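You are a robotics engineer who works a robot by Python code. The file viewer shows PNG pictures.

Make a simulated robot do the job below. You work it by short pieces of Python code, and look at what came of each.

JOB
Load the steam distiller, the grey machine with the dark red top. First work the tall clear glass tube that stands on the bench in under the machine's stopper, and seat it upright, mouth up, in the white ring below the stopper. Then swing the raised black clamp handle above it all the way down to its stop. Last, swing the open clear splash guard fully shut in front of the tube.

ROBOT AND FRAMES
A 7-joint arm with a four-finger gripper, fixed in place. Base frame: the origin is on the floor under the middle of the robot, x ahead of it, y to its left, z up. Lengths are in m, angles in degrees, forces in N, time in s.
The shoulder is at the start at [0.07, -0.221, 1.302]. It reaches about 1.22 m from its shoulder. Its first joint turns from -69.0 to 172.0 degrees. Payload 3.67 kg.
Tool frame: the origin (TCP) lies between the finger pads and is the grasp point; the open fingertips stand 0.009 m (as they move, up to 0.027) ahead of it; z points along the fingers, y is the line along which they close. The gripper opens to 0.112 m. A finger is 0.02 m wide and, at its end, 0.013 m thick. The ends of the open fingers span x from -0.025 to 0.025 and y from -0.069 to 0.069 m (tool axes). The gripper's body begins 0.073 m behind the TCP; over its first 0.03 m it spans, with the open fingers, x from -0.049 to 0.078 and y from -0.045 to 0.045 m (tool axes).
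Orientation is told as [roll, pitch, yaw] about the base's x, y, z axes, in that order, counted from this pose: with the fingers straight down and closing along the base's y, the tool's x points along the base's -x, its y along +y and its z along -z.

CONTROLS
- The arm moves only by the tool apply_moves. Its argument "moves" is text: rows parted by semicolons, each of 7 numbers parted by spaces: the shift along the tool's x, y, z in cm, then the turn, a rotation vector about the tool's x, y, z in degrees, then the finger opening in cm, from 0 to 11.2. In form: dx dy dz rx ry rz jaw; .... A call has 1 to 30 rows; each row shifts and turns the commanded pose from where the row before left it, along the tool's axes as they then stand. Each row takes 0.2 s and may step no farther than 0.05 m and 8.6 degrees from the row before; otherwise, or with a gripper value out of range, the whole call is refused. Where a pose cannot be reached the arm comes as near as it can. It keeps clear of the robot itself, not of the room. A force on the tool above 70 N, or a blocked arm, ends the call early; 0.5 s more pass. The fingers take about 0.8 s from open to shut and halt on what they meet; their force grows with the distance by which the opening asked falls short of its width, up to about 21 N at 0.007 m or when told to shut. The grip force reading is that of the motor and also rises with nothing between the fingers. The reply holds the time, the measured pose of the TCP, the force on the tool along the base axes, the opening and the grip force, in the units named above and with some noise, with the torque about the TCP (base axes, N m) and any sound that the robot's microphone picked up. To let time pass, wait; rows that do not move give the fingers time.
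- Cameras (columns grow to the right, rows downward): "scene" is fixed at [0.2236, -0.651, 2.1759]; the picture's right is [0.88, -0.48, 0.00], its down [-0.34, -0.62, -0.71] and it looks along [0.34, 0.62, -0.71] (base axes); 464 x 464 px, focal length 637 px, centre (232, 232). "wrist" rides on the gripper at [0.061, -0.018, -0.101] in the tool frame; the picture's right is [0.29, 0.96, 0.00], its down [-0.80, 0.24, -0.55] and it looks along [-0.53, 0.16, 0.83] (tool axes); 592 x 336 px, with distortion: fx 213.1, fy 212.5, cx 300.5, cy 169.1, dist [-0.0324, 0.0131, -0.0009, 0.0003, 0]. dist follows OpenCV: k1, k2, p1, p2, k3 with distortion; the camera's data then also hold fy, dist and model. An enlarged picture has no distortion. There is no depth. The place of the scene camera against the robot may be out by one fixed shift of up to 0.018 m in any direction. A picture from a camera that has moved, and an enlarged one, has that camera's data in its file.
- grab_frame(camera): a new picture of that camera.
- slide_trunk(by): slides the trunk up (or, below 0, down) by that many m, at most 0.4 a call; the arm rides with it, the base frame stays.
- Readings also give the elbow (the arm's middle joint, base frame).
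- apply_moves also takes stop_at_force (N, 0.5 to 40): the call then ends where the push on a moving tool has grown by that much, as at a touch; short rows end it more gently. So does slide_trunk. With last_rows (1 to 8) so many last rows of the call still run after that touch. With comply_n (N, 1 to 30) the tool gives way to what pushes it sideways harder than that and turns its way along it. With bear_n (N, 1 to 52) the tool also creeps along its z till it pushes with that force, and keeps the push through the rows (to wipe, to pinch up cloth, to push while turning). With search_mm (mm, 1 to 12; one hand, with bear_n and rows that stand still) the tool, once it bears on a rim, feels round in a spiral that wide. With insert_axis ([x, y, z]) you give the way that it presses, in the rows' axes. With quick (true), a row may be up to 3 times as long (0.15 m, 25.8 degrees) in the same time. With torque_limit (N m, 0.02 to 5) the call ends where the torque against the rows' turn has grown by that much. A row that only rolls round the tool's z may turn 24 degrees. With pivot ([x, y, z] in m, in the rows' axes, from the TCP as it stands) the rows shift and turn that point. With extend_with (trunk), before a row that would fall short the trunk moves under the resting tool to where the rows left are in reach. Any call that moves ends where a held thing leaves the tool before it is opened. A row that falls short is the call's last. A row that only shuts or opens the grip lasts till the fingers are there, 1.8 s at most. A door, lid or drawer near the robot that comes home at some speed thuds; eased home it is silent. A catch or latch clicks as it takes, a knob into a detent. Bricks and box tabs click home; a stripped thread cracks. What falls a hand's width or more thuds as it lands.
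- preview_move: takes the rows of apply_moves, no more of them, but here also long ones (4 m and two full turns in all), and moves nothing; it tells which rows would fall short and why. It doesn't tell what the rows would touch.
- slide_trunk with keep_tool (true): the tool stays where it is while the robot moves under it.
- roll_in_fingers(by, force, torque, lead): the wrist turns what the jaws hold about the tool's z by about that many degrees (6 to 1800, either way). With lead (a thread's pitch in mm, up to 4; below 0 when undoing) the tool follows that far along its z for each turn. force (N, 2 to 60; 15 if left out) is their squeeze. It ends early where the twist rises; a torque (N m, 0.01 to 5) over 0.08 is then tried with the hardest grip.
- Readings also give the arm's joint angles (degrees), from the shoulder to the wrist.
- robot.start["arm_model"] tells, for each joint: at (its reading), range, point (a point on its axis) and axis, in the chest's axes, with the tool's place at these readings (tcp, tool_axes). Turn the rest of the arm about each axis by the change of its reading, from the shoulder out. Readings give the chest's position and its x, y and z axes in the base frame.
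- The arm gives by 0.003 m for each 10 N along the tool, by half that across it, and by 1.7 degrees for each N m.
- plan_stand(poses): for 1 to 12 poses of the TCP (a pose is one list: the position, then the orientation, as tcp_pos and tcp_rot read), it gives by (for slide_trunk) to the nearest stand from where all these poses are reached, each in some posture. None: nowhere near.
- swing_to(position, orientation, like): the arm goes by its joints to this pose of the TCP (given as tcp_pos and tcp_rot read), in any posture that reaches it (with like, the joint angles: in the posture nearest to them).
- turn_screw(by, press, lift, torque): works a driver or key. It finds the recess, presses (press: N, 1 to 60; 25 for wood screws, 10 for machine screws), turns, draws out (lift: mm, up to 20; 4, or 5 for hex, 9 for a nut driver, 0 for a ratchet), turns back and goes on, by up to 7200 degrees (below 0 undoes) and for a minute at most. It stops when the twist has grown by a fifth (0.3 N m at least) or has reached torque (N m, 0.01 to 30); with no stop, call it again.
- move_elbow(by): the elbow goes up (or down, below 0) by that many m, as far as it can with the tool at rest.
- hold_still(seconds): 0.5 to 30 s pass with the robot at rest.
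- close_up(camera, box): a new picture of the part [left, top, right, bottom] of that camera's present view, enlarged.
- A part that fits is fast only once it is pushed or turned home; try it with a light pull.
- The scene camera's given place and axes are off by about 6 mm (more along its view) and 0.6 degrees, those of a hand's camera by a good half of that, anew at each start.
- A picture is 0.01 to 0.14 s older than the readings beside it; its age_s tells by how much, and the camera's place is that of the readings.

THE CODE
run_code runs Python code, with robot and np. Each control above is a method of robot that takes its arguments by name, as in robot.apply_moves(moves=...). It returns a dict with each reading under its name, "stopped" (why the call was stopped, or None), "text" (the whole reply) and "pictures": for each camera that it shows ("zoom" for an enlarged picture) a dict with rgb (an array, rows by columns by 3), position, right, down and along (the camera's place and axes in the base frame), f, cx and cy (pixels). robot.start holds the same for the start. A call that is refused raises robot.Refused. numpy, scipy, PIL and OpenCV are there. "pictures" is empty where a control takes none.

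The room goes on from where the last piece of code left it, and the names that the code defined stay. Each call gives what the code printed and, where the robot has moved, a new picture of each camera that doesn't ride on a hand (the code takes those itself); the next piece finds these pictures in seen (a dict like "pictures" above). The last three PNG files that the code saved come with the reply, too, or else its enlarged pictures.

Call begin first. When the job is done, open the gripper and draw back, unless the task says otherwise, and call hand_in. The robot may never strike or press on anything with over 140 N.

Request:
begin()

```text
The code runs in /workdir/runs/start0.
t: 0.0
tcp_pos: [0.4401, 0.3101, 1.6442]
tcp_rot: [-0.1, 0.0, -0.1]
ft_force: [0.7, -0.2, -0.7]
ft_torque: [0.02, 0.0, -0.01]
width: 0.1121
finger_force: 0.1
joint angles: [161.3, -7.1, 69.1, 70.6, -15.0, -95.8, 67.0]
elbow: [0.2461, -0.1235, 1.7831]
trunk travel left (down, up): [-0.75, 0.09]
chest position: [-0.0012, 0.0007, 1.3014]
chest axes: [[1.0, -0.0004, -0.0001], [0.0004, 1.0, 0.0], [0.0001, 0.0, 1.0]]
at 0 s; pictures: scene
```

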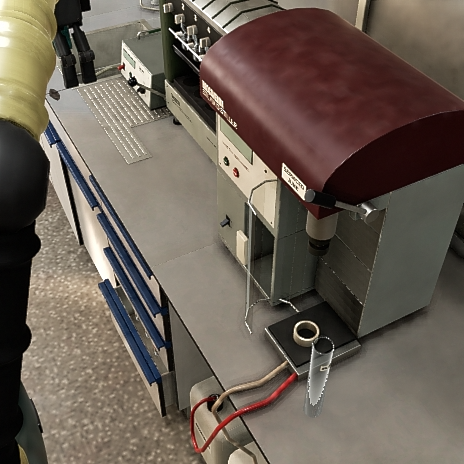

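```python
import json
from PIL import Image
s=robot.start
for k,v in s.items():
    if k not in('pictures',): print(k, v)
for k,v in s['pictures'].items():
    print(k,{a:b for a,b in v.items() if a!='rgb'})
a=robot.close_up(camera='scene',box=[220,160,400,430])
b=robot.grab_frame(camera='wrist')
print(b['text'])
print({a:b for a,b in b['pictures']['wrist'].items() if a!='rgb'})
Image.fromarray(a['pictures']['zoom']['rgb']).save('z1.png')
Image.fromarray(b['pictures']['wrist']['rgb']).save('w1.png')
```

```text
stopped None
text t: 0.0
tcp_pos: [0.4401, 0.3101, 1.6442]
tcp_rot: [-0.1, 0.0, -0.1]
ft_force: [0.7, -0.2, -0.7]
ft_torque: [0.02, 0.0, -0.01]
width: 0.1121
finger_force: 0.1
joint angles: [161.3, -7.1, 69.1, 70.6, -15.0, -95.8, 67.0]
elbow: [0.2461, -0.1235, 1.7831]
trunk travel left (down, up): [-0.75, 0.09]
chest position: [-0.0012, 0.0007, 1.3014]
chest axes: [[1.0, -0.0004, -0.0001], [0.0004, 1.0, 0.0], [0.0001, 0.0, 1.0]]
t 0.0
tcp_pos [0.4401, 0.3101, 1.6442]
tcp_rot [-0.1, 0.0, -0.1]
ft_force [0.7, -0.2, -0.7]
ft_torque [0.02, 0.0, -0.01]
width 0.1121
finger_force 0.1
joint angles [161.3, -7.1, 69.1, 70.6, -15.0, -95.8, 67.0]
elbow [0.2461, -0.1235, 1.7831]
trunk travel left (down, up) [-0.75, 0.09]
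chest position [-0.0012, 0.0007, 1.3014]
chest axes [[1.0, -0.0004, -0.0001], [0.0004, 1.0, 0.0], [0.0001, 0.0, 1.0]]
arm_model {'at': [161.34, -7.13, 69.11, 70.6, -14.98, -95.77, 67.03], 'range': [[-66.0, 170.0], [-23.0, 147.0], [-147.0, 147.0], [2.0, 144.0], [-164.0, 164.0], [-115.0, 115.0], [-172.0, 172.0]], 'point': [[0.0699, -0.1361, 0.0001], [0.0699, -0.2214, 0.0001], [0.1194, -0.2021, 0.1468], [0.2459, -0.123, 0.4808], [0.313, 0.0106, 0.5314], [0.44, 0.3095, 0.5645], [0.44, 0.3095, 0.5095]], 'axis': [[0.0, -1.0, 0.0], [0.9474, 0.0, -0.3199], [0.3175, 0.1241, 0.9401], [-0.8993, 0.3538, 0.257], [0.3891, 0.9156, 0.1011], [0.9203, -0.3911, 0.0002], [0.0004, 0.0005, -1.0]], 'slides': [False, False, False, False, False, False, False], 'tcp': [0.4401, 0.3096, 0.343], 'tool_axes': [[-1.0, 0.0009, -0.0004], [0.0009, 1.0, 0.0005], [0.0004, 0.0005, -1.0]]}
scene {'position': array([ 0.2236, -0.651 ,  2.1759]), 'right': array([ 0.8762, -0.482 ,  0.    ]), 'down': array([-0.3415, -0.6208, -0.7057]), 'along': array([ 0.3402,  0.6183, -0.7085]), 'f': 637.4, 'cx': 232.0, 'cy': 232.0, 'age_s': 0.127}
wrist {'position': array([0.3806, 0.2891, 1.7448]), 'right': array([-0.2865,  0.9581,  0.0019]), 'down': array([0.7973, 0.2374, 0.5549]), 'along': array([ 0.5312,  0.1605, -0.8319]), 'f': 213.1, 'cx': 300.5, 'cy': 169.1, 'fy': 212.5, 'dist': array([-0.0324,  0.0131, -0.0009,  0.0003,  0.    ]), 'model': 'radial', 'age_s': 0.113}
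taken
{'position': array([0.3806, 0.2891, 1.7448]), 'right': array([-0.2865,  0.9581,  0.0019]), 'down': array([0.7973, 0.2374, 0.5549]), 'along': array([ 0.5312,  0.1605, -0.8319]), 'f': 213.1, 'cx': 300.5, 'cy': 169.1, 'fy': 212.5, 'dist': array([-0.0324,  0.0131, -0.0009,  0.0003,  0.    ]), 'model': 'radial', 'age_s': 0.113}
at 0 s; pictures: z1.png, w1.png
```

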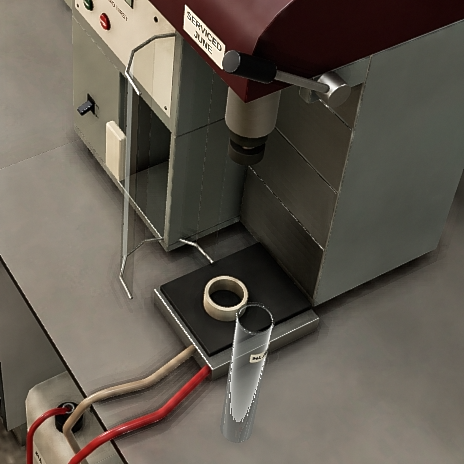

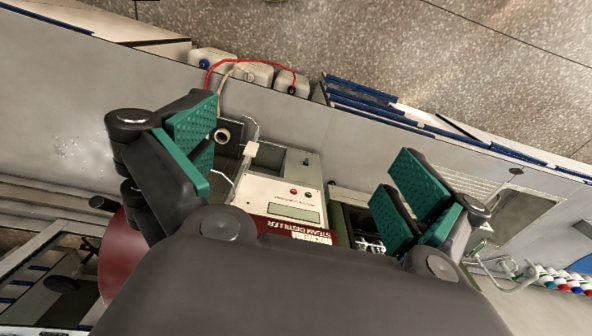

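```python
import cv2
from scipy.spatial.transform import Rotation as Rot
np.set_printoptions(precision=4,suppress=True)
R0=np.array([[-1,0,0],[0,1,0],[0,0,-1.]])
def rpy2R(rpy): return Rot.from_euler('xyz',rpy,degrees=True).as_matrix()@R0
def R2rpy(R): return Rot.from_matrix(R@R0.T).as_euler('xyz',degrees=True)
def ray(p,u,v):
    fx=p['f'];fy=p.get('fy',fx)
    if p.get('dist') is not None:
        K=np.array([[fx,0,p['cx']],[0,fy,p['cy']],[0,0,1]])
        x,y=cv2.undistortPoints(np.array([[[u,v]]],float),K,np.array(p['dist'])).ravel()
    else: x=(u-p['cx'])/fx;y=(v-p['cy'])/fy
    d=np.array(p['along'])+x*np.array(p['right'])+y*np.array(p['down'])
    return np.array(p['position']),d/np.linalg.norm(d)
def proj(p,X):
    X=np.atleast_2d(X)-np.array(p['position'])
    c=np.stack([X@p['right'],X@p['down'],X@p['along']],1)
    fx=p['f'];fy=p.get('fy',fx)
    K=np.array([[fx,0,p['cx']],[0,fy,p['cy']],[0,0,1]])
    d=np.array(p['dist']) if p.get('dist') is not None else np.zeros(5)
    return cv2.projectPoints(c,np.zeros(3),np.zeros(3),K,d)[0].reshape(-1,2)
def tri(*rs):
    A=np.zeros((3,3));b=np.zeros(3)
    for o,d in rs:
        M=np.eye(3)-np.outer(d,d);A+=M;b+=M@o
    X=np.linalg.solve(A,b)
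    return X,[round(float(np.linalg.norm(np.cross(X-o,d))),4) for o,d in rs]
def onz(r,z):
    o,d=r;return o+d*(z-o[2])/d[2]
P={}
def zoom(cam,box,name,size=None):
    p=robot.close_up(camera=cam,box=box)['pictures']['zoom']
    P[name]=p
    im=Image.fromarray(p['rgb'])
    im.save(name+'.png');print(name,im.size,'f',p['f'],'c',p['cx'],p['cy'])
    return p
def grab(cam,name):
    p=robot.grab_frame(camera=cam)['pictures'][cam];P[name]=p
    Image.fromarray(p['rgb']).save(name+'.png');return p
P['z1']=a['pictures']['zoom'];P['w1']=b['pictures']['wrist'];P['s0']=s['pictures']['scene']
zoom('wrist',[190,80,350,240],'w1z')
zoom('scene',[280,170,390,280],'s1z')
zoom('scene',[260,305,380,425],'s2z')
print(tri(ray(P['w1'],222,136),ray(P['s0'],306,330)))
```

```text
w1z (592, 335) f 439.3 c 359.8 186.0
s1z (464, 464) f 2688.7 c -202.5 261.5
s2z (464, 464) f 2464.7 c -108.3 -282.3
(array([0.8388, 0.0782, 0.9053]), [0.0087, 0.0087])
at 0 s; pictures: w1z.png, s1z.png, s2z.png
```

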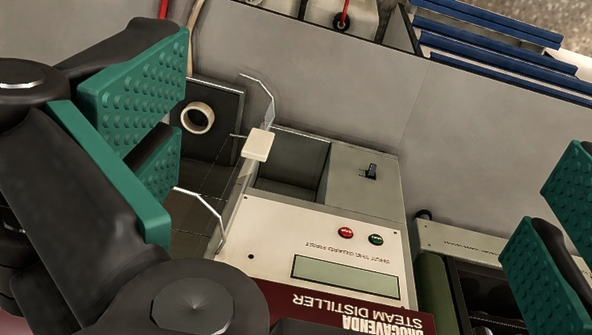

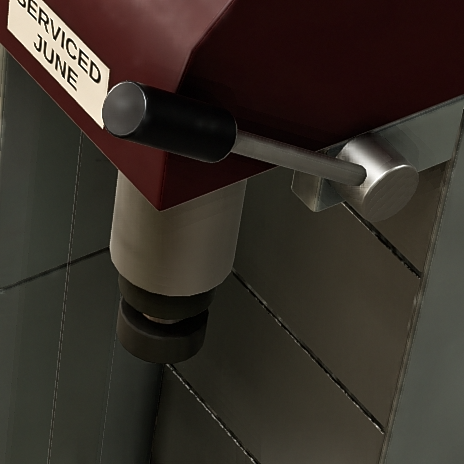

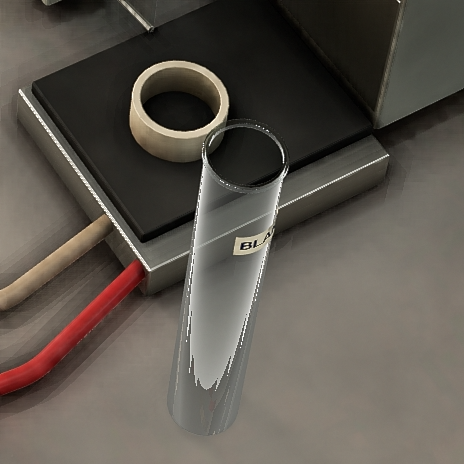

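```python
w=P['w1z'];z1=P['z1'];s1=P['s1z'];s2=P['s2z']
print('ring',tri(ray(w,196,117),ray(s2,180,96)))
print('guard bottom tip',tri(ray(w,240,75),ray(z1,130,297)))
print('guard top tip',tri(ray(w,217,254),ray(z1,139,95)))
print('guard top hinge',tri(ray(w,173,188),ray(z1,176,35)))
print('red btn',tri(ray(w,345,232),ray(z1,104,21)))
print('switch',tri(ray(w,371,171),ray(z1,86,104)))
print('tab',tri(ray(w,257,144),ray(z1,115,150)))
for z in (0.84,0.86,0.88):
    print(z,'tube base',onz(ray(s2,203,405),z), 'corner',onz(ray(s2,148,293),z), 'edge',onz(ray(P['s0'],165,290),z),onz(ray(P['s0'],268,460),z))
for z in (1.0,1.05,1.1,1.15):
    print(z,'tube top',onz(ray(s2,246,154),z))
for z in (1.1,1.15,1.2,1.25,1.3):
    print(z,'stopper',onz(ray(s1,162,335),z),'hub',onz(ray(s1,388,192),z),'knob',onz(ray(s1,124,108),z))
```

```text
ring (array([0.8383, 0.0764, 0.9076]), [0.0079, 0.0079])
guard bottom tip (array([0.7268, 0.1476, 0.8872]), [0.0124, 0.0124])
guard top tip (array([0.7822, 0.2058, 1.2706]), [0.0543, 0.0543])
guard top hinge (array([0.7527, 0.161 , 1.3218]), [0.0295, 0.0295])
red btn (array([0.8164, 0.3958, 1.1872]), [0.0112, 0.0112])
switch (array([0.8138, 0.4453, 0.9813]), [0.0109, 0.0109])
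tab (array([0.7409, 0.2269, 1.1136]), [0.0102, 0.0102])
0.84 tube base [ 0.7484 -0.0839  0.84  ] corner [ 0.7615 -0.0035  0.84  ] edge [0.5988 0.4079 0.84  ] [ 0.5955 -0.138   0.84  ]
0.86 tube base [ 0.7405 -0.0924  0.86  ] corner [ 0.7534 -0.0131  0.86  ] edge [0.5932 0.392  0.86  ] [ 0.59   -0.1457  0.86  ]
0.88 tube base [ 0.7327 -0.1009  0.88  ] corner [ 0.7454 -0.0228  0.88  ] edge [0.5876 0.3762 0.88  ] [ 0.5844 -0.1534  0.88  ]
1.0 tube top [ 0.796  -0.0314  1.    ]
1.05 tube top [ 0.7717 -0.0578  1.05  ]
1.1 tube top [ 0.7473 -0.0841  1.1   ]
1.15 tube top [ 0.723  -0.1105  1.15  ]
1.1 stopper [0.8883 0.1414 1.1   ] hub [1.0676 0.1728 1.1   ] knob [0.9741 0.3074 1.1   ]
1.15 stopper [0.8574 0.1045 1.15  ] hub [1.0283 0.1345 1.15  ] knob [0.9392 0.2628 1.15  ]
1.2 stopper [0.8265 0.0677 1.2   ] hub [0.9891 0.0962 1.2   ] knob [0.9043 0.2183 1.2   ]
1.25 stopper [0.7956 0.0309 1.25  ] hub [0.9499 0.0579 1.25  ] knob [0.8694 0.1737 1.25  ]
1.3 stopper [ 0.7648 -0.0059  1.3   ] hub [0.9107 0.0196 1.3   ] knob [0.8346 0.1292 1.3   ]
at 0 s; pictures: none, as the robot has not moved
```

```python
last={}
def upd(r):
    global last
    last=r;return r
def brief(r):
    print('t',r['t'],'pos',r['tcp_pos'],'rot',r['tcp_rot'],'F',r['ft_force'],'T',r['ft_torque'],'w',r['width'],'ff',r['finger_force'],'stopped',r['stopped'])
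    print('   q',r.get('joint angles'),'elbow',r.get('elbow'),'trunk',r.get('trunk travel left (down, up)'))
    for l in r['text'].split('\n'):
        if 'sound' in l.lower() or 'short' in l.lower() or 'heard' in l.lower(): print('   !!',l)
def Rfwd(yaw=0,pitch=0,roll=0):
    # fingers along +x turned by yaw about z, pitched down by pitch; camera on top (roll=0)
    B=np.array([[0,0,1],[0,-1,0],[1,0,0.]])
    return Rot.from_euler('z',yaw,degrees=True).as_matrix()@Rot.from_euler('y',pitch,degrees=True).as_matrix()@B@Rot.from_euler('z',roll,degrees=True).as_matrix()
def pose(p,R): return [float(x) for x in p]+[float(x) for x in R2rpy(R)]
for roll in (0,180):
  for p,y in (([0.55,-0.05,1.25],10),([0.74,-0.09,1.0],20),([0.84,0.076,1.05],20),([0.84,0.076,1.05],0)):
    R=Rfwd(y,0,roll)
    print(roll,p,R2rpy(R),robot.plan_stand(poses=[pose(p,R)])['text'])
```

```text
solution.py:74: UserWarning: Gimbal lock detected. Setting third angle to zero since it is not possible to uniquely determine all angles.
code4:19: UserWarning: Gimbal lock detected. Setting third angle to zero since it is not possible to uniquely determine all angles.
  print(roll,p,R2rpy(R),robot.plan_stand(poses=[pose(p,R)])['text'])
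0 [0.55, -0.05, 1.25] [170.  90.   0.] by: -0.3
0 [0.74, -0.09, 1.0] [160.  90.   0.] by: 0.0
0 [0.84, 0.076, 1.05] [160.  90.   0.] by: 0.0
0 [0.84, 0.076, 1.05] [180.  90.   0.] by: 0.0
180 [0.55, -0.05, 1.25] [ 10. -90.   0.] by: -0.3
180 [0.74, -0.09, 1.0] [ 20. -90.   0.] by: 0.0
180 [0.84, 0.076, 1.05] [ 20. -90.   0.] by: 0.0
180 [0.84, 0.076, 1.05] [  0. -90.   0.] by: 0.0
at 0 s; pictures: scene
```

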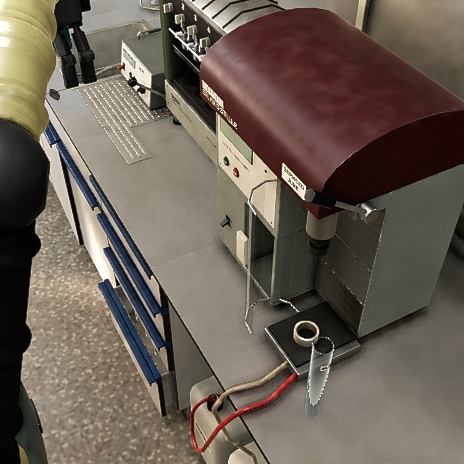

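```python
import warnings;warnings.filterwarnings('ignore')
from scipy.optimize import least_squares
am=s['arm_model']
AT=np.array(am['at']);RG=np.array(am['range']);PT=np.array(am['point']);AX=np.array(am['axis']);AX/=np.linalg.norm(AX,axis=1)[:,None]
TC=np.array(am['tcp']);TA=np.array(am['tool_axes']).T
def fk(q,cz=1.3014):
    R=np.eye(3);t=np.zeros(3);pts=[]
    for i in range(7):
        pts.append(R@PT[i]+t)
        Ri=Rot.from_rotvec(AX[i]*np.radians(q[i]-AT[i])).as_matrix()
        t=R@(PT[i]-Ri@PT[i])+t;R=R@Ri
    c=np.array([-0.0012,0.0007,cz])
    return R@TC+t+c,R@TA,np.array(pts)+c
def ik(p,R,q0,cz=1.3014,w=0.0002):
    def f(q):
        a,B,_=fk(q,cz)
        return np.r_[(a-p)*10,Rot.from_matrix(B@R.T).as_rotvec()*3,(q-q0)*w]
    r=least_squares(f,np.clip(q0,RG[:,0]+3,RG[:,1]-3),bounds=(RG[:,0]+2,RG[:,1]-2))
    return r.x,np.linalg.norm(r.fun[:6])
rng=np.random.default_rng(0)
for cz in (1.3014,1.15):
  for p,y,pi in (([0.55,-0.1,1.25],20,0),([0.74,-0.09,1.02],20,0),([0.84,0.076,1.06],20,0)):
    print(cz,p)
    for k in range(10):
        q0=rng.uniform(RG[:,0],RG[:,1])*0.6
        q,e=ik(np.array(p),Rfwd(y,pi),q0,cz)
        if e<0.01: print('  ',q.round(0),fk(q,cz)[2][3].round(2))
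```

```text
1.3014 [0.55, -0.1, 1.25]
1.3014 [0.74, -0.09, 1.02]
   [ 95.  41.  45. 123. 145. -72. -51.] [ 0.48 -0.54  1.31]
   [103.  33.  34. 123. 147. -78. -42.] [ 0.51 -0.49  1.38]
   [ 61.  52.  87. 123. -37.  55. 104.] [ 0.37 -0.61  1.13]
   [116.   2.   8. 123. 162. -94. -10.] [ 0.55 -0.23  1.5 ]
   [ 116.  -21.   -7.  123.   -4.   98. -165.] [ 0.52 -0.04  1.48]
   [ 47.  51. 104. 123. 144. -49. -86.] [ 0.33 -0.6   1.07]
   [116.   2.   8. 123. 162. -94. -10.] [ 0.55 -0.23  1.5 ]
   [ 74.  50.  72. 123. 142. -60. -68.] [ 0.41 -0.6   1.19]
   [116.   4.   9. 123. 161. -93. -11.] [ 0.55 -0.25  1.49]
   [ 116.  -21.   -7.  123.   -4.   98. -165.] [ 0.52 -0.04  1.48]
1.3014 [0.84, 0.076, 1.06]
   [ 46.  27. 115. 107. -26.  49.  74.] [ 0.42 -0.43  0.98]
   [ 67.  31.  90. 107. 154. -58. -84.] [ 0.49 -0.46  1.12]
   [ 43.  26. 119. 107. -25.  47.  70.] [ 0.41 -0.42  0.96]
   [ 91.  25.  60. 107. -21.  67. 121.] [ 0.55 -0.41  1.29]
   [ 24.   9. 145. 107. -16.  38.  33.] [ 0.31 -0.28  0.84]
   [ 66.  31.  91. 107. -26.  57.  96.] [ 0.49 -0.46  1.11]
   [ 66.  31.  91. 107. 154. -57. -84.] [ 0.49 -0.46  1.11]
   [ 51.  29. 109. 107. -26.  51.  80.] [ 0.45 -0.44  1.02]
1.15 [0.55, -0.1, 1.25]
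1.15 [0.74, -0.09, 1.02]
   [ 76.  55.  88. 131. 162. -57. -84.] [ 0.39 -0.62  1.07]
   [133.  13.  15. 131. 162. -80. -17.] [ 0.47 -0.32  1.47]
   [133.  13.  15. 131. 162. -80. -17.] [ 0.47 -0.32  1.47]
   [ 136.  -21.   -4.  131.   -8.   89. -162.] [ 0.43 -0.04  1.47]
   [133.  12.  15. 131. 162. -80. -17.] [ 0.47 -0.32  1.47]
1.15 [0.84, 0.076, 1.06]
   [100.  29.  67. 113.  -8.  64. 112.] [ 0.53 -0.44  1.22]
   [ 50.  23. 126. 113.  -9.  56.  56.] [ 0.46 -0.4   0.85]
   [ 65.  30. 109. 113. -10.  59.  75.] [ 0.5  -0.45  0.96]
at 0 s; pictures: none, as the robot has not moved
```

```python
qs=np.array(s['joint angles'])
for p,y,pi in (([0.56,0.0,1.25],25,10),([0.56,0.05,1.3],30,10),([0.6,0.0,1.2],25,0),([0.52,0.1,1.4],45,10)):
    q,e=ik(np.array(p),Rfwd(y,pi),np.array([100,40,60,125,-25,80,115.]))
    print(p,q.round(0),e,fk(q)[2][3])
    if e<0.01:
        for t in np.linspace(0,1,7):
            a,B,pts=fk(qs+(q-qs)*t);print('    ',a.round(2),pts[3].round(2),pts[5].round(2))
```

```text
[0.56, 0.0, 1.25] [122.  34.  57. 142.   9.  70. 117.] 0.7522503394062917 [ 0.4588 -0.4867  1.5225]
[0.56, 0.05, 1.3] [130.  31.  60. 142.  17.  64. 118.] 0.503528979534416 [ 0.4364 -0.4586  1.5843]
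[0.6, 0.0, 1.2] [100.  40.  61. 142. -19.  78. 110.] 0.2747006457342934 [ 0.4829 -0.5322  1.3571]
[0.52, 0.1, 1.4] [142.  34.  64. 142.  24.  43. 115.] 0.26938714528634006 [ 0.3568 -0.486   1.6455]
at 0 s; pictures: none, as the robot has not moved
```

```python
for q4 in (120,130,140,144):
    q=qs.copy();q[3]=q4;pts=fk(q)[2];print(q4,np.linalg.norm(pts[5]-pts[1]))
for p,y,pi in (([0.6,0.06,1.22],0,0),([0.58,0.1,1.25],0,10),([0.55,0.15,1.4],0,20),([0.66,-0.1,1.25],20,10),([0.70,-0.2,1.2],40,10),([0.62,-0.09,1.02],0,0),([0.62,-0.13,1.02],20,0)):
    q,e=ik(np.array(p),Rfwd(y,pi),np.array([100,40,60,125,-25,80,115.]))
    print(p,q.round(0),round(e,3),fk(q)[2][3])
    if e<0.01 and p[1]>0:
        for t in np.linspace(0,1,7):
            a,B,pts=fk(qs+(q-qs)*t);print('    ',a.round(2),pts[3].round(2),pts[5].round(2))
```

```text
120 0.5643990031255
130 0.49024196863061925
140 0.41245997530453143
144 0.3804784556650388
[0.6, 0.06, 1.22] [ 70.  23.  94. 138. -20. 113.  78.] 0.0 [ 0.5344 -0.388   1.1376]
     [0.44 0.31 1.64] [ 0.25 -0.12  1.78] [0.44 0.31 1.87]
     [0.5  0.39 1.53] [ 0.37 -0.17  1.73] [0.53 0.29 1.72]
     [0.53 0.45 1.47] [ 0.47 -0.21  1.64] [0.56 0.26 1.58]
     [0.57 0.44 1.43] [ 0.54 -0.26  1.52] [0.55 0.22 1.45]
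     [0.61 0.37 1.4 ] [ 0.58 -0.3   1.39] [0.51 0.17 1.35]
     [0.63 0.23 1.33] [ 0.57 -0.34  1.26] [0.45 0.12 1.27]
     [0.6  0.06 1.22] [ 0.53 -0.39  1.14] [0.38 0.06 1.22]
[0.58, 0.1, 1.25] [111.  13.  73. 137.  28. 113. 120.] 0.0 [ 0.5545 -0.301   1.4726]
     [0.44 0.31 1.64] [ 0.25 -0.12  1.78] [0.44 0.31 1.87]
     [0.48 0.4  1.55] [ 0.32 -0.15  1.76] [0.5  0.29 1.75]
     [0.51 0.45 1.5 ] [ 0.38 -0.18  1.72] [0.52 0.27 1.63]
     [0.56 0.45 1.46] [ 0.44 -0.21  1.67] [0.51 0.24 1.52]
     [0.61 0.38 1.39] [ 0.49 -0.24  1.61] [0.48 0.2  1.42]
     [0.62 0.26 1.31] [ 0.53 -0.27  1.54] [0.43 0.15 1.34]
     [0.58 0.1  1.25] [ 0.55 -0.3   1.47] [0.36 0.1  1.29]
[0.55, 0.15, 1.4] [115.  11.  96. 130.  51. 113. 108.] 0.0 [ 0.5359 -0.2881  1.5226]
     [0.44 0.31 1.64] [ 0.25 -0.12  1.78] [0.44 0.31 1.87]
     [0.43 0.42 1.59] [ 0.31 -0.15  1.76] [0.46 0.31 1.78]
     [0.43 0.49 1.59] [ 0.37 -0.18  1.73] [0.46 0.29 1.69]
     [0.48 0.49 1.6 ] [ 0.42 -0.2   1.69] [0.45 0.27 1.62]
     [0.54 0.43 1.55] [ 0.47 -0.23  1.64] [0.42 0.24 1.56]
     [0.57 0.31 1.47] [ 0.51 -0.26  1.58] [0.38 0.2  1.51]
     [0.55 0.15 1.4 ] [ 0.54 -0.29  1.52] [0.34 0.15 1.48]
[0.66, -0.1, 1.25] [118.  54.  57. 142.   4.  61. 106.] 0.071 [ 0.3707 -0.6222  1.4404]
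[0.7, -0.2, 1.2] [118.  72.  50. 131. -20.  17. 111.] 0.0 [ 0.248  -0.7054  1.3695]
[0.62, -0.09, 1.02] [ 83.  38.  54. 135. -28. 105. 114.] 0.0 [ 0.492  -0.5152  1.2254]
[0.62, -0.13, 1.02] [ 90.  52.  45. 136. -44.  76. 120.] 0.0 [ 0.4098 -0.614   1.2751]
at 0 s; pictures: none, as the robot has not moved
```

```python
qT,e=ik(np.array([0.6,0.04,1.23]),Rfwd(8,0),np.array([95,30,65,138,-15,100,105.]));print(qT,e)
qm=qs+(qT-qs)*0.5
a,B,_=fk(qm);print(a,R2rpy(B))
r=upd(robot.swing_to(position=list(map(float,a)),orientation=list(map(float,R2rpy(B))),like=list(map(float,qm))));brief(r)
grab('wrist','w2')
a,B,_=fk(qT)
r=upd(robot.swing_to(position=list(map(float,a)),orientation=list(map(float,R2rpy(B))),like=list(map(float,qT))));brief(r)
grab('wrist','w3')
```

```text
[ 96.1518  27.239   73.0303 142.      -3.9716 106.5468 103.5491] 0.023480037302912864
[0.598  0.3894 1.4286] [ 71.378   37.7845 -21.8399]
t 3.6 pos [0.5984, 0.3892, 1.4291] rot [71.1, 37.7, -21.8] F [0.7, -0.2, 0.2] T [0.01, 0.03, -0.03] w 0.1121 ff 0.0 stopped None
   q [128.6, 10.0, 71.3, 106.3, -6.1, 5.3, 81.9] elbow [0.4825, -0.2792, 1.6143] trunk [-0.75, 0.09]
t 7.3 pos [0.6017, 0.0406, 1.2282] rot [145.4, 89.8, -26.8] F [-0.1, 0.0, 0.0] T [-0.03, -0.01, -0.02] w 0.1121 ff 0.0 stopped None
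   q [96.7, 26.9, 72.4, 142.1, -3.9, 106.9, 104.0] elbow [0.546, -0.4284, 1.3446] trunk [-0.75, 0.09]
at 7 s; pictures: scene, w2.png, w3.png
```

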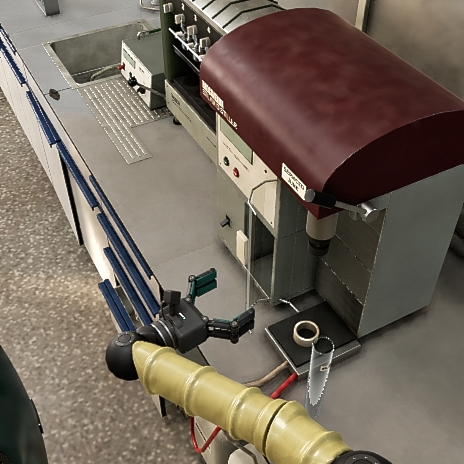

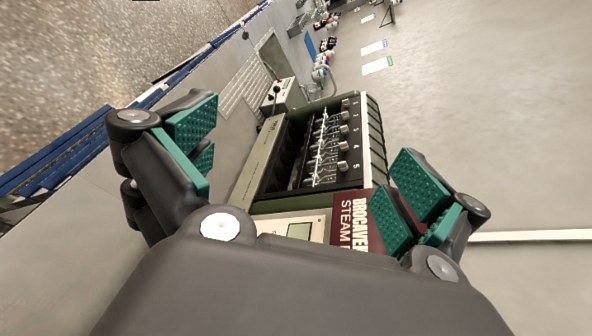

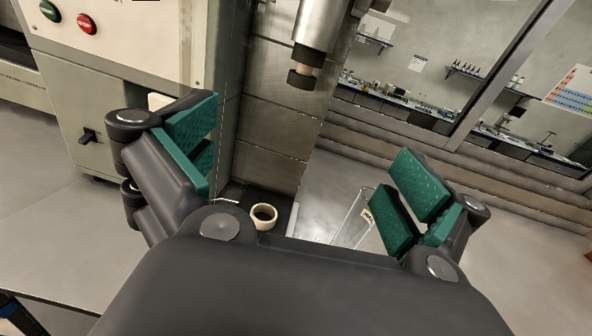

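```python
zoom('wrist',[220,0,400,102],'w3a')
zoom('wrist',[200,165,400,278],'w3b')
zoom('wrist',[120,0,300,150],'w3c')
```

```text
w3a (592, 335) f 680.3 c 265.2 549.9
w3b (592, 335) f 619.9 c 297.6 12.0
w3c (592, 335) f 464.9 c 497.2 376.3
at 7 s; pictures: w3a.png, w3b.png, w3c.png
```

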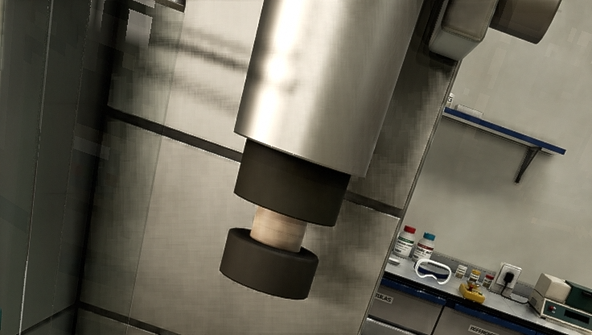

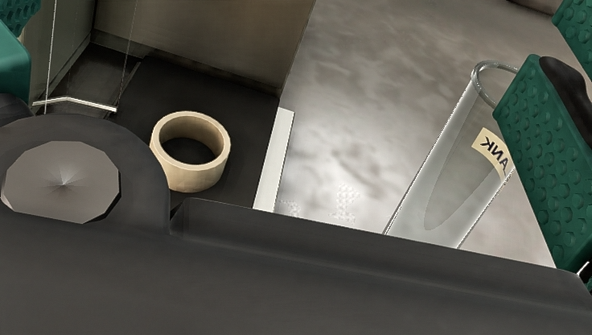

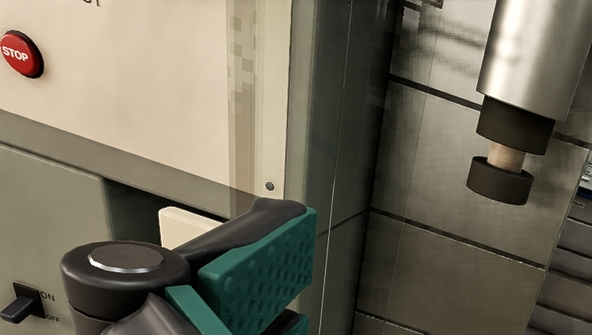

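```python
def cur():
    return np.array(last['tcp_pos']),rpy2R(last['tcp_rot'])
JAW=11.2
def mkrows(way,jaw=None,step=0.02,ang=5,start=None):
    # way: list of (p,R)
    jaw=JAW if jaw is None else jaw
    p,R=cur() if start is None else start
    rows=[]
    for (p1,R1) in way:
        p1=np.array(p1,float);p0=p.copy();Rs=R.copy()
        rv=Rot.from_matrix(Rs.T@R1).as_rotvec()
        n=max(1,int(np.ceil(np.linalg.norm(p1-p0)/step-1e-6)),int(np.ceil(np.degrees(np.linalg.norm(rv))/ang-1e-6)))
        for i in range(1,n+1):
            pn=p0+(p1-p0)*i/n;Rn=Rs@Rot.from_rotvec(rv*i/n).as_matrix()
            d=R.T@(pn-p)*100;w=np.degrees(Rot.from_matrix(R.T@Rn).as_rotvec())
            rows.append(' '.join('%.4f'%x for x in (*d,*w))+' %.2f'%jaw)
            p,R=pn,Rn
    return rows
def preview(way,**k):
    rows=mkrows(way,**k)
    if len(rows)>30: rows=mkrows(way,step=0.1,ang=20)
    print(robot.preview_move(moves=';'.join(rows))['text'])
def go(way,jaw=None,step=0.02,ang=5,quiet=False,**kw):
    rows=mkrows(way,jaw,step,ang)
    for i in range(0,len(rows),30):
        r=upd(robot.apply_moves(moves=';'.join(rows[i:i+30]),**kw))
        if r['stopped']: break
    if not quiet: brief(r)
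    return r
way=[([0.68,-0.14,1.25],Rfwd(38,0))]
preview(way)
```

```text
would fall short: row 3 (row 3: joint 4 at its end (1 is at the shoulder); short by 0.018 m and 3.0 degrees; another posture of the arm reaches the last pose; with extend_with the robot looks for a place from which the rows are in reach)
at 7 s; pictures: scene
```

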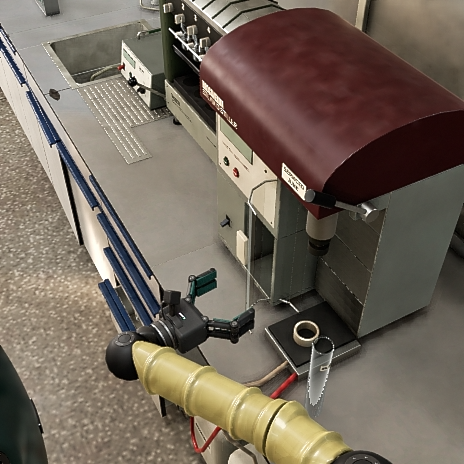

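```python
r=upd(robot.slide_trunk(by=0.07));brief(r)
grab('wrist','w4')
zoom('wrist',[200,0,440,150],'w4a')
def simpath(way,q=None,cz=None):
    q=np.array(last['joint angles']) if q is None else q
    cz=last['chest position'][2] if cz is None else cz
    for p,R in way:
        q,e=ik(np.array(p),R,q,cz);pts=fk(q,cz)[2]
        print(np.round(p,3),q.round(0),round(e,3),'elbow',pts[3].round(2),'wrist',pts[5].round(2))
way=[([0.67,-0.03,1.28],Rfwd(15,0)),([0.74,-0.14,1.25],Rfwd(45,0))]
simpath(way);preview(way)
```

```text
t 8.7 pos [0.6027, 0.0405, 1.299] rot [144.0, 89.8, -28.1] F [-0.1, -0.2, -0.1] T [0.03, 0.01, 0.01] w 0.1121 ff 0.1 stopped None
   q [96.5, 27.0, 72.8, 142.1, -3.8, 106.8, 103.7] elbow [0.5469, -0.4281, 1.413] trunk [-0.82, 0.02]
w4a (592, 335) f 465.2 c 252.6 376.3
[ 0.67 -0.03  1.28] [ 99.  43.  67. 139. -11.  82. 106.] 0.0 elbow [ 0.47 -0.55  1.42] wrist [ 0.46 -0.09  1.28]
[ 0.74 -0.14  1.25] [ 86.  66.  79. 124. -46.  18. 128.] 0.0 elbow [ 0.31 -0.68  1.35] wrist [ 0.58 -0.3   1.25]
every row is in reach
at 9 s; pictures: scene, w4.png, w4a.png
```

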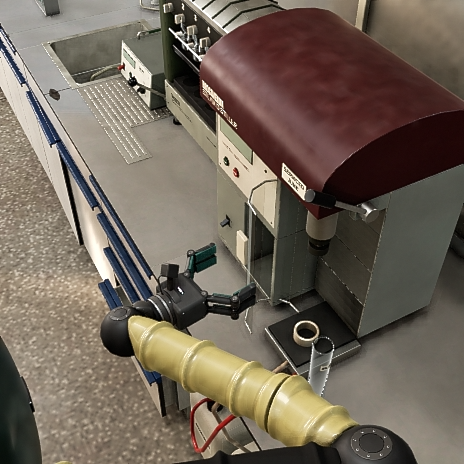

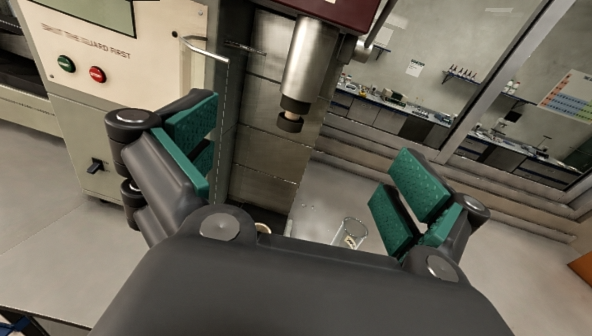

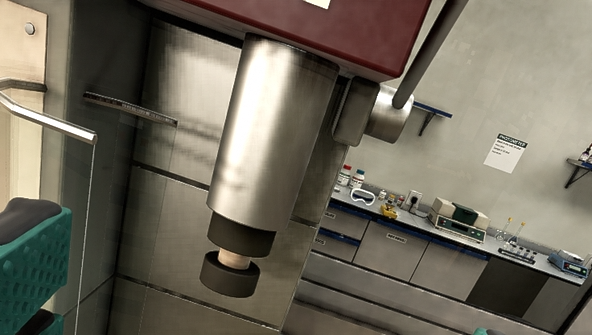

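```python
way=[([0.66,-0.03,1.28],Rfwd(15,0)),([0.72,-0.15,1.27],Rfwd(50,0))]
r=go(way)
grab('wrist','w5')
zoom('wrist',[200,0,440,136],'w5a')
zoom('wrist',[200,130,400,243],'w5b')
```

```text
t 11.8 pos [0.7185, -0.1475, 1.2705] rot [-120.2, 89.7, 109.9] F [0.0, 0.3, 0.2] T [-0.04, 0.0, 0.0] w 0.1121 ff 0.0 stopped None
   q [88.8, 69.2, 79.7, 125.5, -60.1, 11.4, 143.8] elbow [0.2884, -0.6949, 1.3489] trunk [-0.82, 0.02]
w5a (592, 335) f 512.0 c 248.2 414.3
w5b (592, 335) f 623.0 c 297.5 115.2
at 12 s; pictures: scene, w5.png, w5a.png, w5b.png
```

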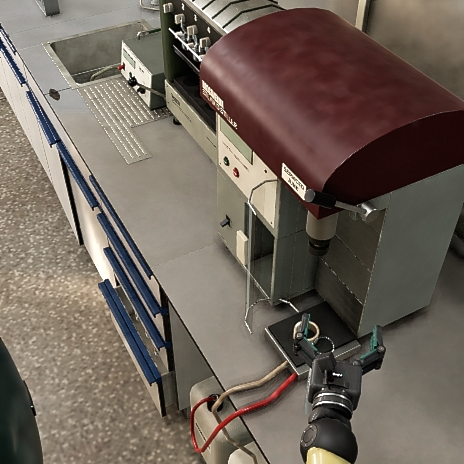

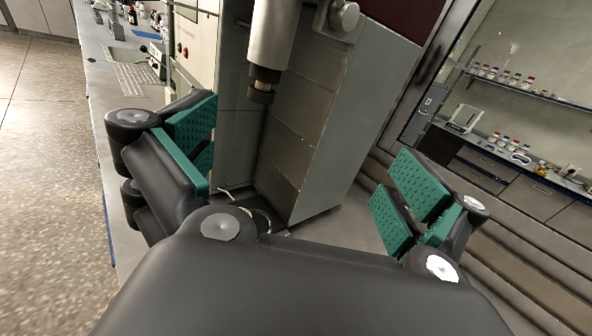

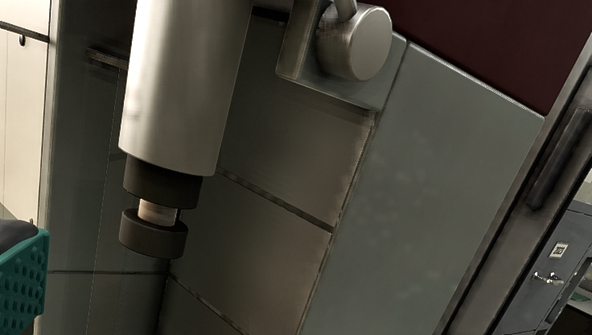

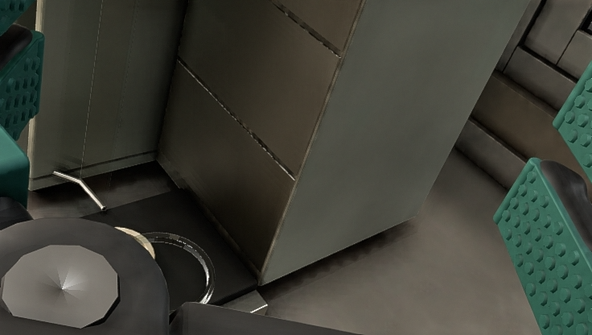

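```python
print('stopper',tri(ray(P['w3a'],269,264),ray(P['w5a'],153,233),ray(P['w4a'],229.5,274)))
print(' +scene',tri(ray(P['w3a'],269,264),ray(P['w5a'],153,233),ray(P['s1z'],162,330)))
print('hub face',tri(ray(P['w5a'],371,45),ray(P['s1z'],389,193)))
way=[([0.64,-0.2,1.25],Rfwd(45,0)),([0.63,-0.2,1.13],Rfwd(45,0))]
simpath(way);preview(way)
r=go(way)
grab('wrist','w6')
```

```text
stopper (array([0.8331, 0.0691, 1.2305]), [0.0014, 0.0008, 0.0008])
 +scene (array([0.8204, 0.0606, 1.2294]), [0.0081, 0.0081, 0.0112])
hub face (array([ 0.8656, -0.0254,  1.3576]), [0.0002, 0.0002])
[ 0.64 -0.2   1.25] [ 89.  80.  75. 135. -55.  16. 135.] 0.0 elbow [ 0.19 -0.73  1.35] wrist [ 0.48 -0.36  1.25]
[ 0.63 -0.2   1.13] [ 79.  77.  70. 131. -79.  25. 148.] 0.0 elbow [ 0.22 -0.72  1.32] wrist [ 0.47 -0.36  1.13]
every row is in reach
t 14.7 pos [0.6292, -0.2011, 1.1284] rot [-60.0, 89.9, 164.9] F [-0.5, 0.2, 0.2] T [0.0, -0.05, 0.0] w 0.1121 ff 0.1 stopped None
   q [78.6, 76.5, 69.3, 130.5, -79.9, 25.6, 148.7] elbow [0.2207, -0.7201, 1.3219] trunk [-0.816, 0.024]
at 15 s; pictures: scene, w6.png
```

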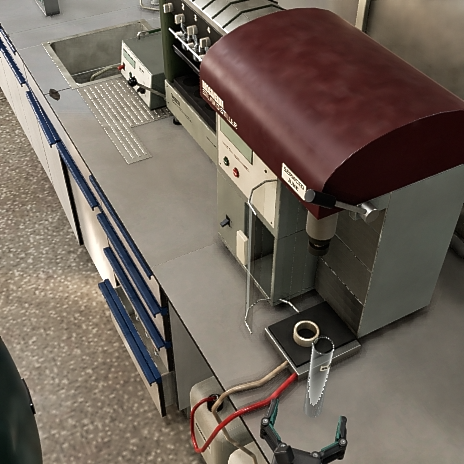

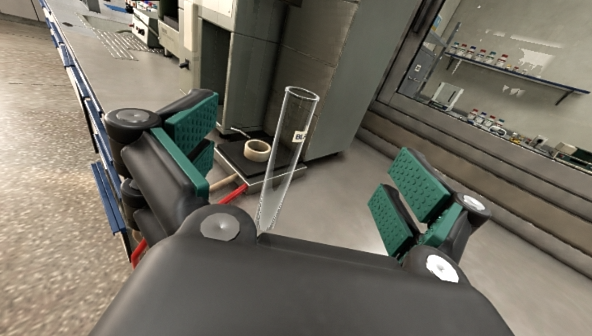

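```python
zoom('wrist',[250,72,350,129],'w6a')
zoom('wrist',[210,120,320,182],'w6b')
way=[([0.63,-0.2,1.03],Rfwd(45,0))]
r=go(way)
grab('wrist','w7')
```

```text
w6a (592, 335) f 1234.5 c 299.0 567.7
w6b (592, 335) f 1139.5 c 487.4 264.9
t 16.2 pos [0.632, -0.2014, 1.0323] rot [-61.5, 89.9, 163.6] F [-0.1, 1.4, 0.0] T [-0.02, 0.02, -0.01] w 0.1121 ff 0.1 stopped None
   q [71.6, 70.3, 64.8, 122.3, -90.3, 34.8, 153.6] elbow [0.2607, -0.7025, 1.2931] trunk [-0.82, 0.02]
at 16 s; pictures: scene, w6a.png, w6b.png, w7.png
```

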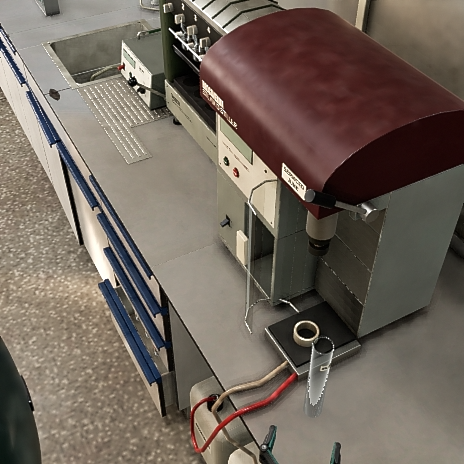

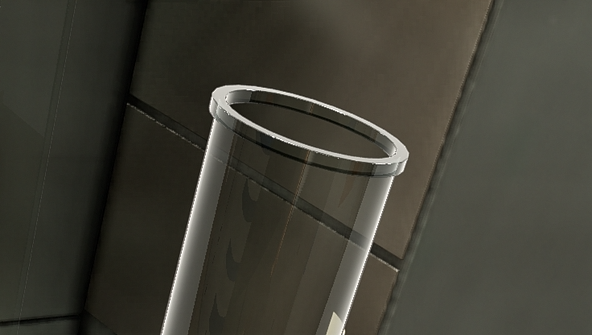

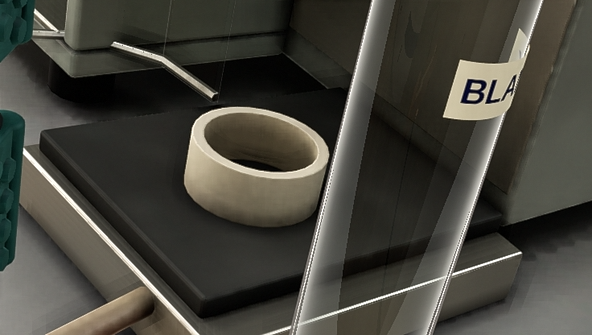

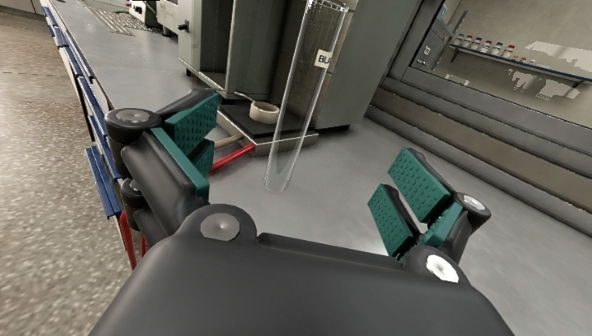

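```python
zoom('wrist',[230,145,330,202],'w7a')
zoom('wrist',[215,85,315,142],'w7b')
zoom('wrist',[280,0,380,57],'w7c')
print('ring top',tri(ray(P['w3b'],191,139),ray(P['w6b'],259,142)))
print('ring top',tri(ray(P['w3b'],191,139),ray(P['w6b'],259,142),ray(P['w1z'],196,117)))
print('tube top',tri(ray(P['w6a'],309,124),ray(P['w4'],353,226)))
```

```text
w7a (592, 335) f 1241.6 c 416.3 141.1
w7b (592, 335) f 1234.5 c 503.8 492.2
w7c (592, 335) f 1210.1 c 125.8 977.3
ring top (array([0.8333, 0.0681, 0.9439]), [0.0004, 0.0004])
ring top (array([0.8379, 0.0755, 0.9357]), [0.0075, 0.0029, 0.0088])
tube top (array([ 0.7559, -0.0819,  1.1261]), [0.0011, 0.0011])
at 16 s; pictures: w7a.png, w7b.png, w7c.png
```

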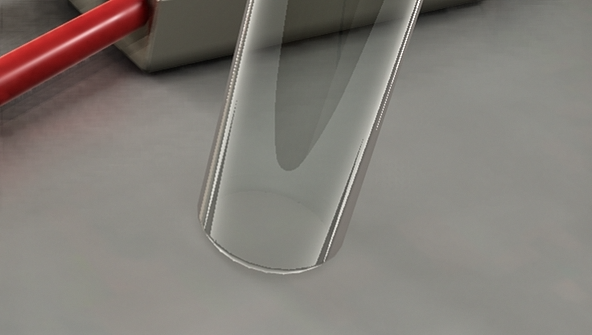

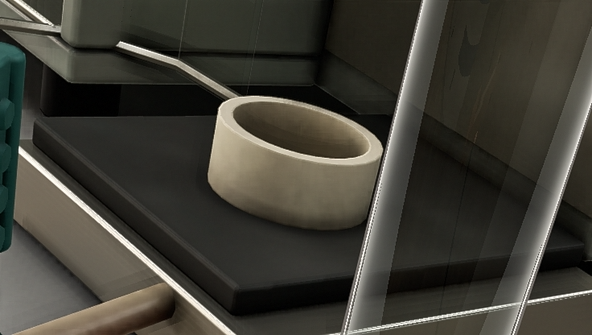

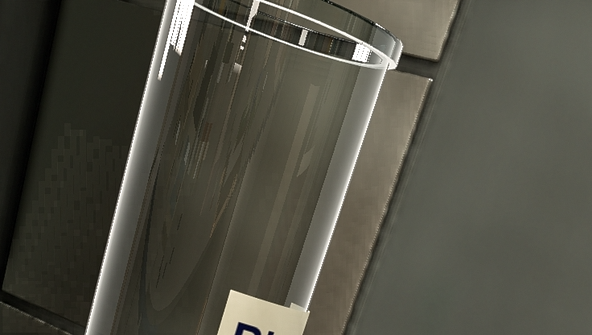

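```python
def circ(c,r,n=200,ax=None):
    t=np.linspace(0,2*np.pi,n)
    pts=np.stack([r*np.cos(t),r*np.sin(t),0*t],1)
    if ax is not None:
        ax=np.array(ax)/np.linalg.norm(ax);v=np.cross([0,0,1],ax);
        if np.linalg.norm(v)>1e-9: pts=pts@Rot.from_rotvec(v/np.linalg.norm(v)*np.arccos(ax[2])).as_matrix().T
    return np.array(c)+pts
def over(name,curves,out=None,sc=2):
    p=P[name];im=cv2.resize(p['rgb'],None,fx=sc,fy=sc,interpolation=cv2.INTER_CUBIC).copy()
    cols=[(255,0,0),(0,255,0),(0,128,255),(255,255,0),(255,0,255),(0,255,255)]
    for i,c in enumerate(curves):
        uv=(proj(p,c)+0.5)*sc-0.5
        for k in range(0,len(uv),2 if len(uv)>20 else 1):
            if np.all(np.abs(uv[k])<1e4): cv2.circle(im,tuple(int(round(x)) for x in uv[k]),1 if len(uv)>20 else 3,cols[i%6],-1)
    if out: Image.fromarray(im).save(out)
    return im
def fitc(obs,x0,fix={}):
    # obs: list of (name,[(u,v)...]); x=(cx,cy,cz,r)
    free=[i for i in range(4) if i not in fix]
    def full(y):
        x=np.array(x0,float);x[free]=y
        for k,v in fix.items():x[k]=v
        return x
    def f(y):
        x=full(y);out=[]
        for n,pts in obs:
            uv=proj(P[n],circ(x[:3],x[3],1500))
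            d=np.linalg.norm(x[:3]-P[n]['position'])/P[n]['f']*1000
            for q in pts: out.append(np.min(np.linalg.norm(uv-q,axis=1))*d)
        return np.array(out)
    r=least_squares(f,np.array(x0)[free],diff_step=None,x_scale=0.001,jac='3-point')
    return full(r.x),np.round(r.fun,2)
print('ring ctr',tri(ray(P['w3b'],191,139),ray(P['w6b'],259,142),ray(P['w7b'],300,131)))
def width(n,a,b,X):
    o,d1=ray(P[n],*a);o,d2=ray(P[n],*b)
    return 2*np.sin(np.arccos(d1@d2)/2)*np.linalg.norm(X-o)
ring=np.array([0.8333,0.0681,0.944]);tt=np.array([0.7559,-0.0819,1.1261]);st=np.array([0.8331,0.0691,1.2305])
print('ring OD',width('w6b',(191,131),(328,154),ring),'ID',width('w6b',(204,133),(316,152),ring))
print('tube lip',width('w6a',(211,96),(408,155),tt),'ID',width('w6a',(224,99),(396,150),tt),'OD',width('w6a',(212,123),(392,177),tt))
print('stopper D',width('w3a',(224,251),(314,277),st),width('w5a',(121,225),(186,241),st))
ims=[over('w6b',[circ(ring,0.029),circ(ring,0.0235),circ(ring-[0,0,0.025],0.029)],sc=1),over('w7b',[circ(ring,0.029),circ(ring,0.0235),circ(ring-[0,0,0.025],0.029)],sc=1),
over('w6a',[circ(tt,0.023),circ(tt,0.02)],sc=1),over('w7a',[circ([tt[0],tt[1],z],0.021) for z in (0.86,0.87,0.88)],sc=1)]
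Image.fromarray(np.vstack([np.hstack(ims[:2]),np.hstack(ims[2:])])).save('o1.png')
ims=[over(n,[circ(st-[0,0,0.007],0.021),circ(st+[0,0,0.007],0.021)],sc=1) for n in('w3a','w5a')]
Image.fromarray(np.hstack(ims)).save('o2.png')
```

```text
ring ctr (array([0.8327, 0.0683, 0.9438]), [0.0009, 0.0004, 0.0011])
ring OD 0.05832256915429585 ID 0.04772464320695659
tube lip 0.04428068236582113 ID 0.03865093591746563 OD 0.0407323413905027
stopper D 0.042949153800571 0.042009329713350356
at 16 s; pictures: o1.png, o2.png
```

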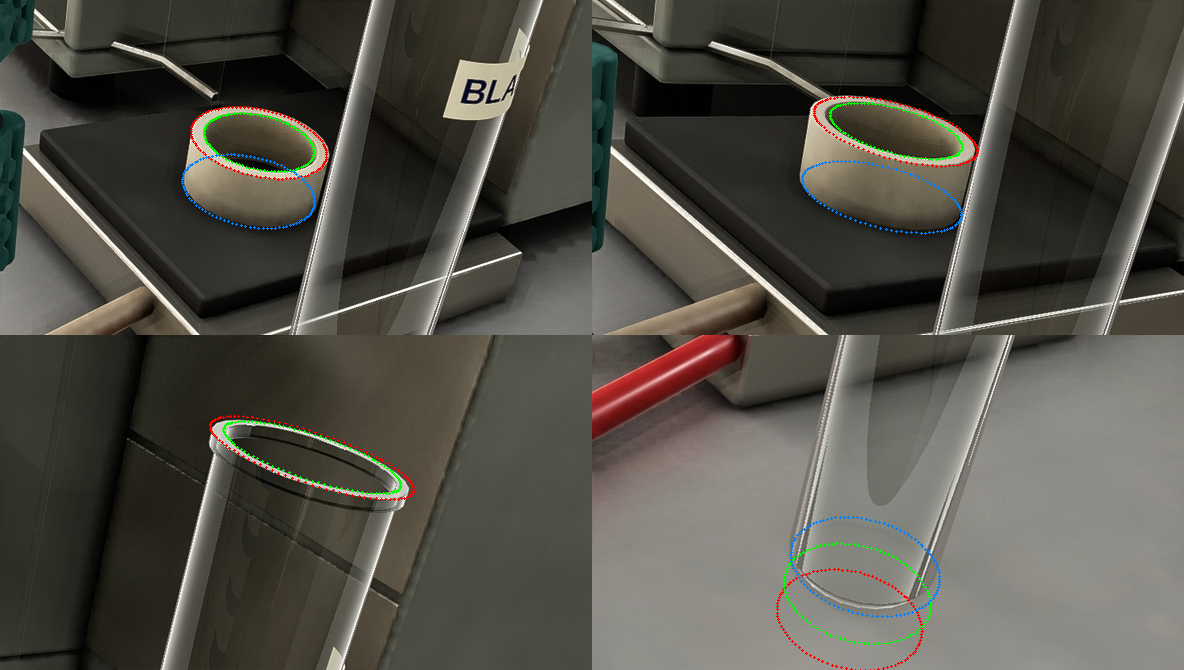

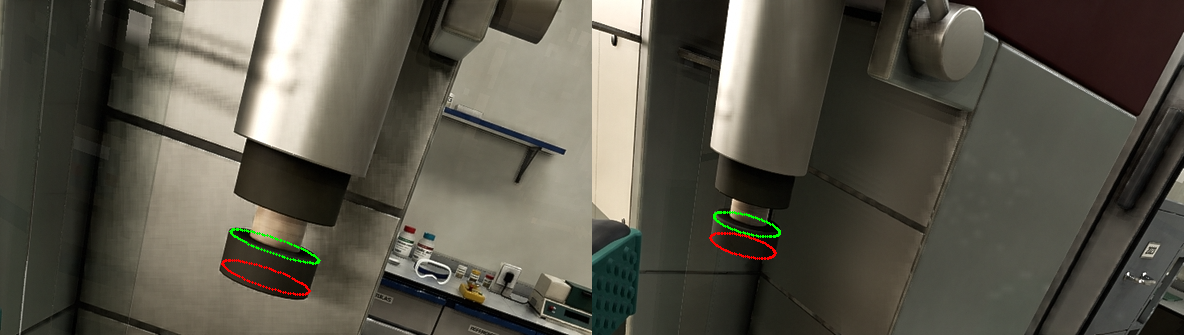

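```python
def T(label,**k):
    X,e=tri(*[ray(P[n],*uv) for n,uv in k.items()]);print(label,X,e);return X
g1=T('guard end near ring',w6b=(216,96),w3b=(115,110),w5b=(104,208))
g2=T('guard bend',w6b=(163,60),w3b=(66,98),w5b=(81,181),w7b=(177,63))
g3=T('guard into wall',w6b=(112,44),w3b=(33,104),w5b=(54,173),w7b=(118,44))
T('plate corner front right',w6b=(203,303),w7b=(236,291))
T('plate corner back right',w6b=(502,213),w5b=(258,282),w3b=(279,97))
T('back wall corner seam',w5b=(180,60),w3c=(370,208),w6a=(128,97))
T('back wall right seam',w5b=(295,180),w6a=(399,266))
T('top guard tip',w4a=(95,137),z1=(139,95))
# scene offset check
for n,X,uv in (('s2z',ring,(180,96)),('s2z',tt,(246,154)),('s1z',st,(162,330)),('z1',g1,(213,262)),('z1',g2,(197,243))):
    o,d=ray(P[n],*uv);v=X-o;print(n,'offset',v-d*(v@d))
```

```text
guard end near ring [0.8586 0.1353 0.9261] [0.001, 0.0024, 0.0031]
guard bend [0.8539 0.1744 0.9257] [0.0013, 0.0022, 0.0037, 0.0017]
guard into wall [0.8368 0.1925 0.9263] [0.001, 0.0019, 0.0032, 0.0013]
plate corner front right [0.7679 0.0071 0.9208] [0.0011, 0.0011]
plate corner back right [0.9405 0.0103 0.9211] [0.0014, 0.0028, 0.0016]
back wall corner seam [0.9268 0.1698 1.0847] [0.0277, 0.0675, 0.0407]
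back wall right seam [0.947  0.017  1.0343] [0.0006, 0.0006]
top guard tip [0.6996 0.122  1.3168] [0.0041, 0.0041]
s2z offset [0.0153 0.0084 0.0121]
s2z offset [0.0152 0.0094 0.0124]
s1z offset [0.0138 0.0095 0.0156]
z1 offset [0.018  0.0103 0.0151]
z1 offset [0.0153 0.0094 0.0135]
at 16 s; pictures: none, as the robot has not moved
```

```python
SOFF=np.array([0.0152,0.0092,0.013])
for n in ('s0','z1','s1z','s2z'):
    P[n]=dict(P[n]);P[n]['position']=np.array([0.2236,-0.651,2.1759])+SOFF
def tubec(c,z0=0.882,z1=1.126):
    return [circ([c[0],c[1],z1],0.0222),circ([c[0],c[1],z0],0.0205),circ([c[0],c[1],1.03],0.0205)]
ims=[over(n,tubec(tt),sc=1) for n in('w3b','w5b')]
Image.fromarray(np.hstack(ims)).save('o1.png')
over('s2z',tubec(tt)+[circ(ring,0.029)],'o2.png',sc=1)
Y=42;u=np.array([np.cos(np.radians(Y)),np.sin(np.radians(Y)),0])
G=np.array([tt[0],tt[1],1.03])
way=[(G-u*0.07,Rfwd(Y))]
simpath(way+[(G,Rfwd(Y)),(G+[0,0,0.08],Rfwd(Y)),([0.833,0.068,1.11],Rfwd(Y)),([0.833,0.068,1.068],Rfwd(Y))])
r=go(way)
grab('wrist','w8')
over('w8',tubec(tt)+[circ(ring,0.029)],'o3.png',sc=2)
```

```text
[ 0.704 -0.129  1.03 ] [ 73.  59.  67. 117. -73.  37. 141.] 0.0 elbow [ 0.35 -0.65  1.27] wrist [ 0.54 -0.28  1.03]
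[ 0.756 -0.082  1.03 ] [ 74.  52.  69. 111. -68.  37. 140.] 0.0 elbow [ 0.4  -0.61  1.26] wrist [ 0.59 -0.23  1.03]
[ 0.756 -0.082  1.11 ] [ 81.  54.  68. 117. -58.  34. 134.] 0.0 elbow [ 0.39 -0.62  1.31] wrist [ 0.59 -0.23  1.11]
[0.833 0.068 1.11 ] [ 82.  35.  69. 105. -45.  38. 128.] 0.0 elbow [ 0.51 -0.49  1.3 ] wrist [ 0.67 -0.08  1.11]
[0.833 0.068 1.068] [ 79.  34.  69. 102. -50.  38. 131.] 0.0 elbow [ 0.51 -0.48  1.27] wrist [ 0.67 -0.08  1.07]
t 17.9 pos [0.7045, -0.1295, 1.0291] rot [68.6, 89.6, -69.6] F [0.0, 0.1, 0.0] T [0.0, 0.0, 0.01] w 0.1121 ff 0.2 stopped None
   q [71.6, 58.9, 68.2, 117.2, -72.4, 36.7, 140.0] elbow [0.3492, -0.6495, 1.267] trunk [-0.82, 0.02]
at 18 s; pictures: scene, o2.png, w8.png, o3.png
```

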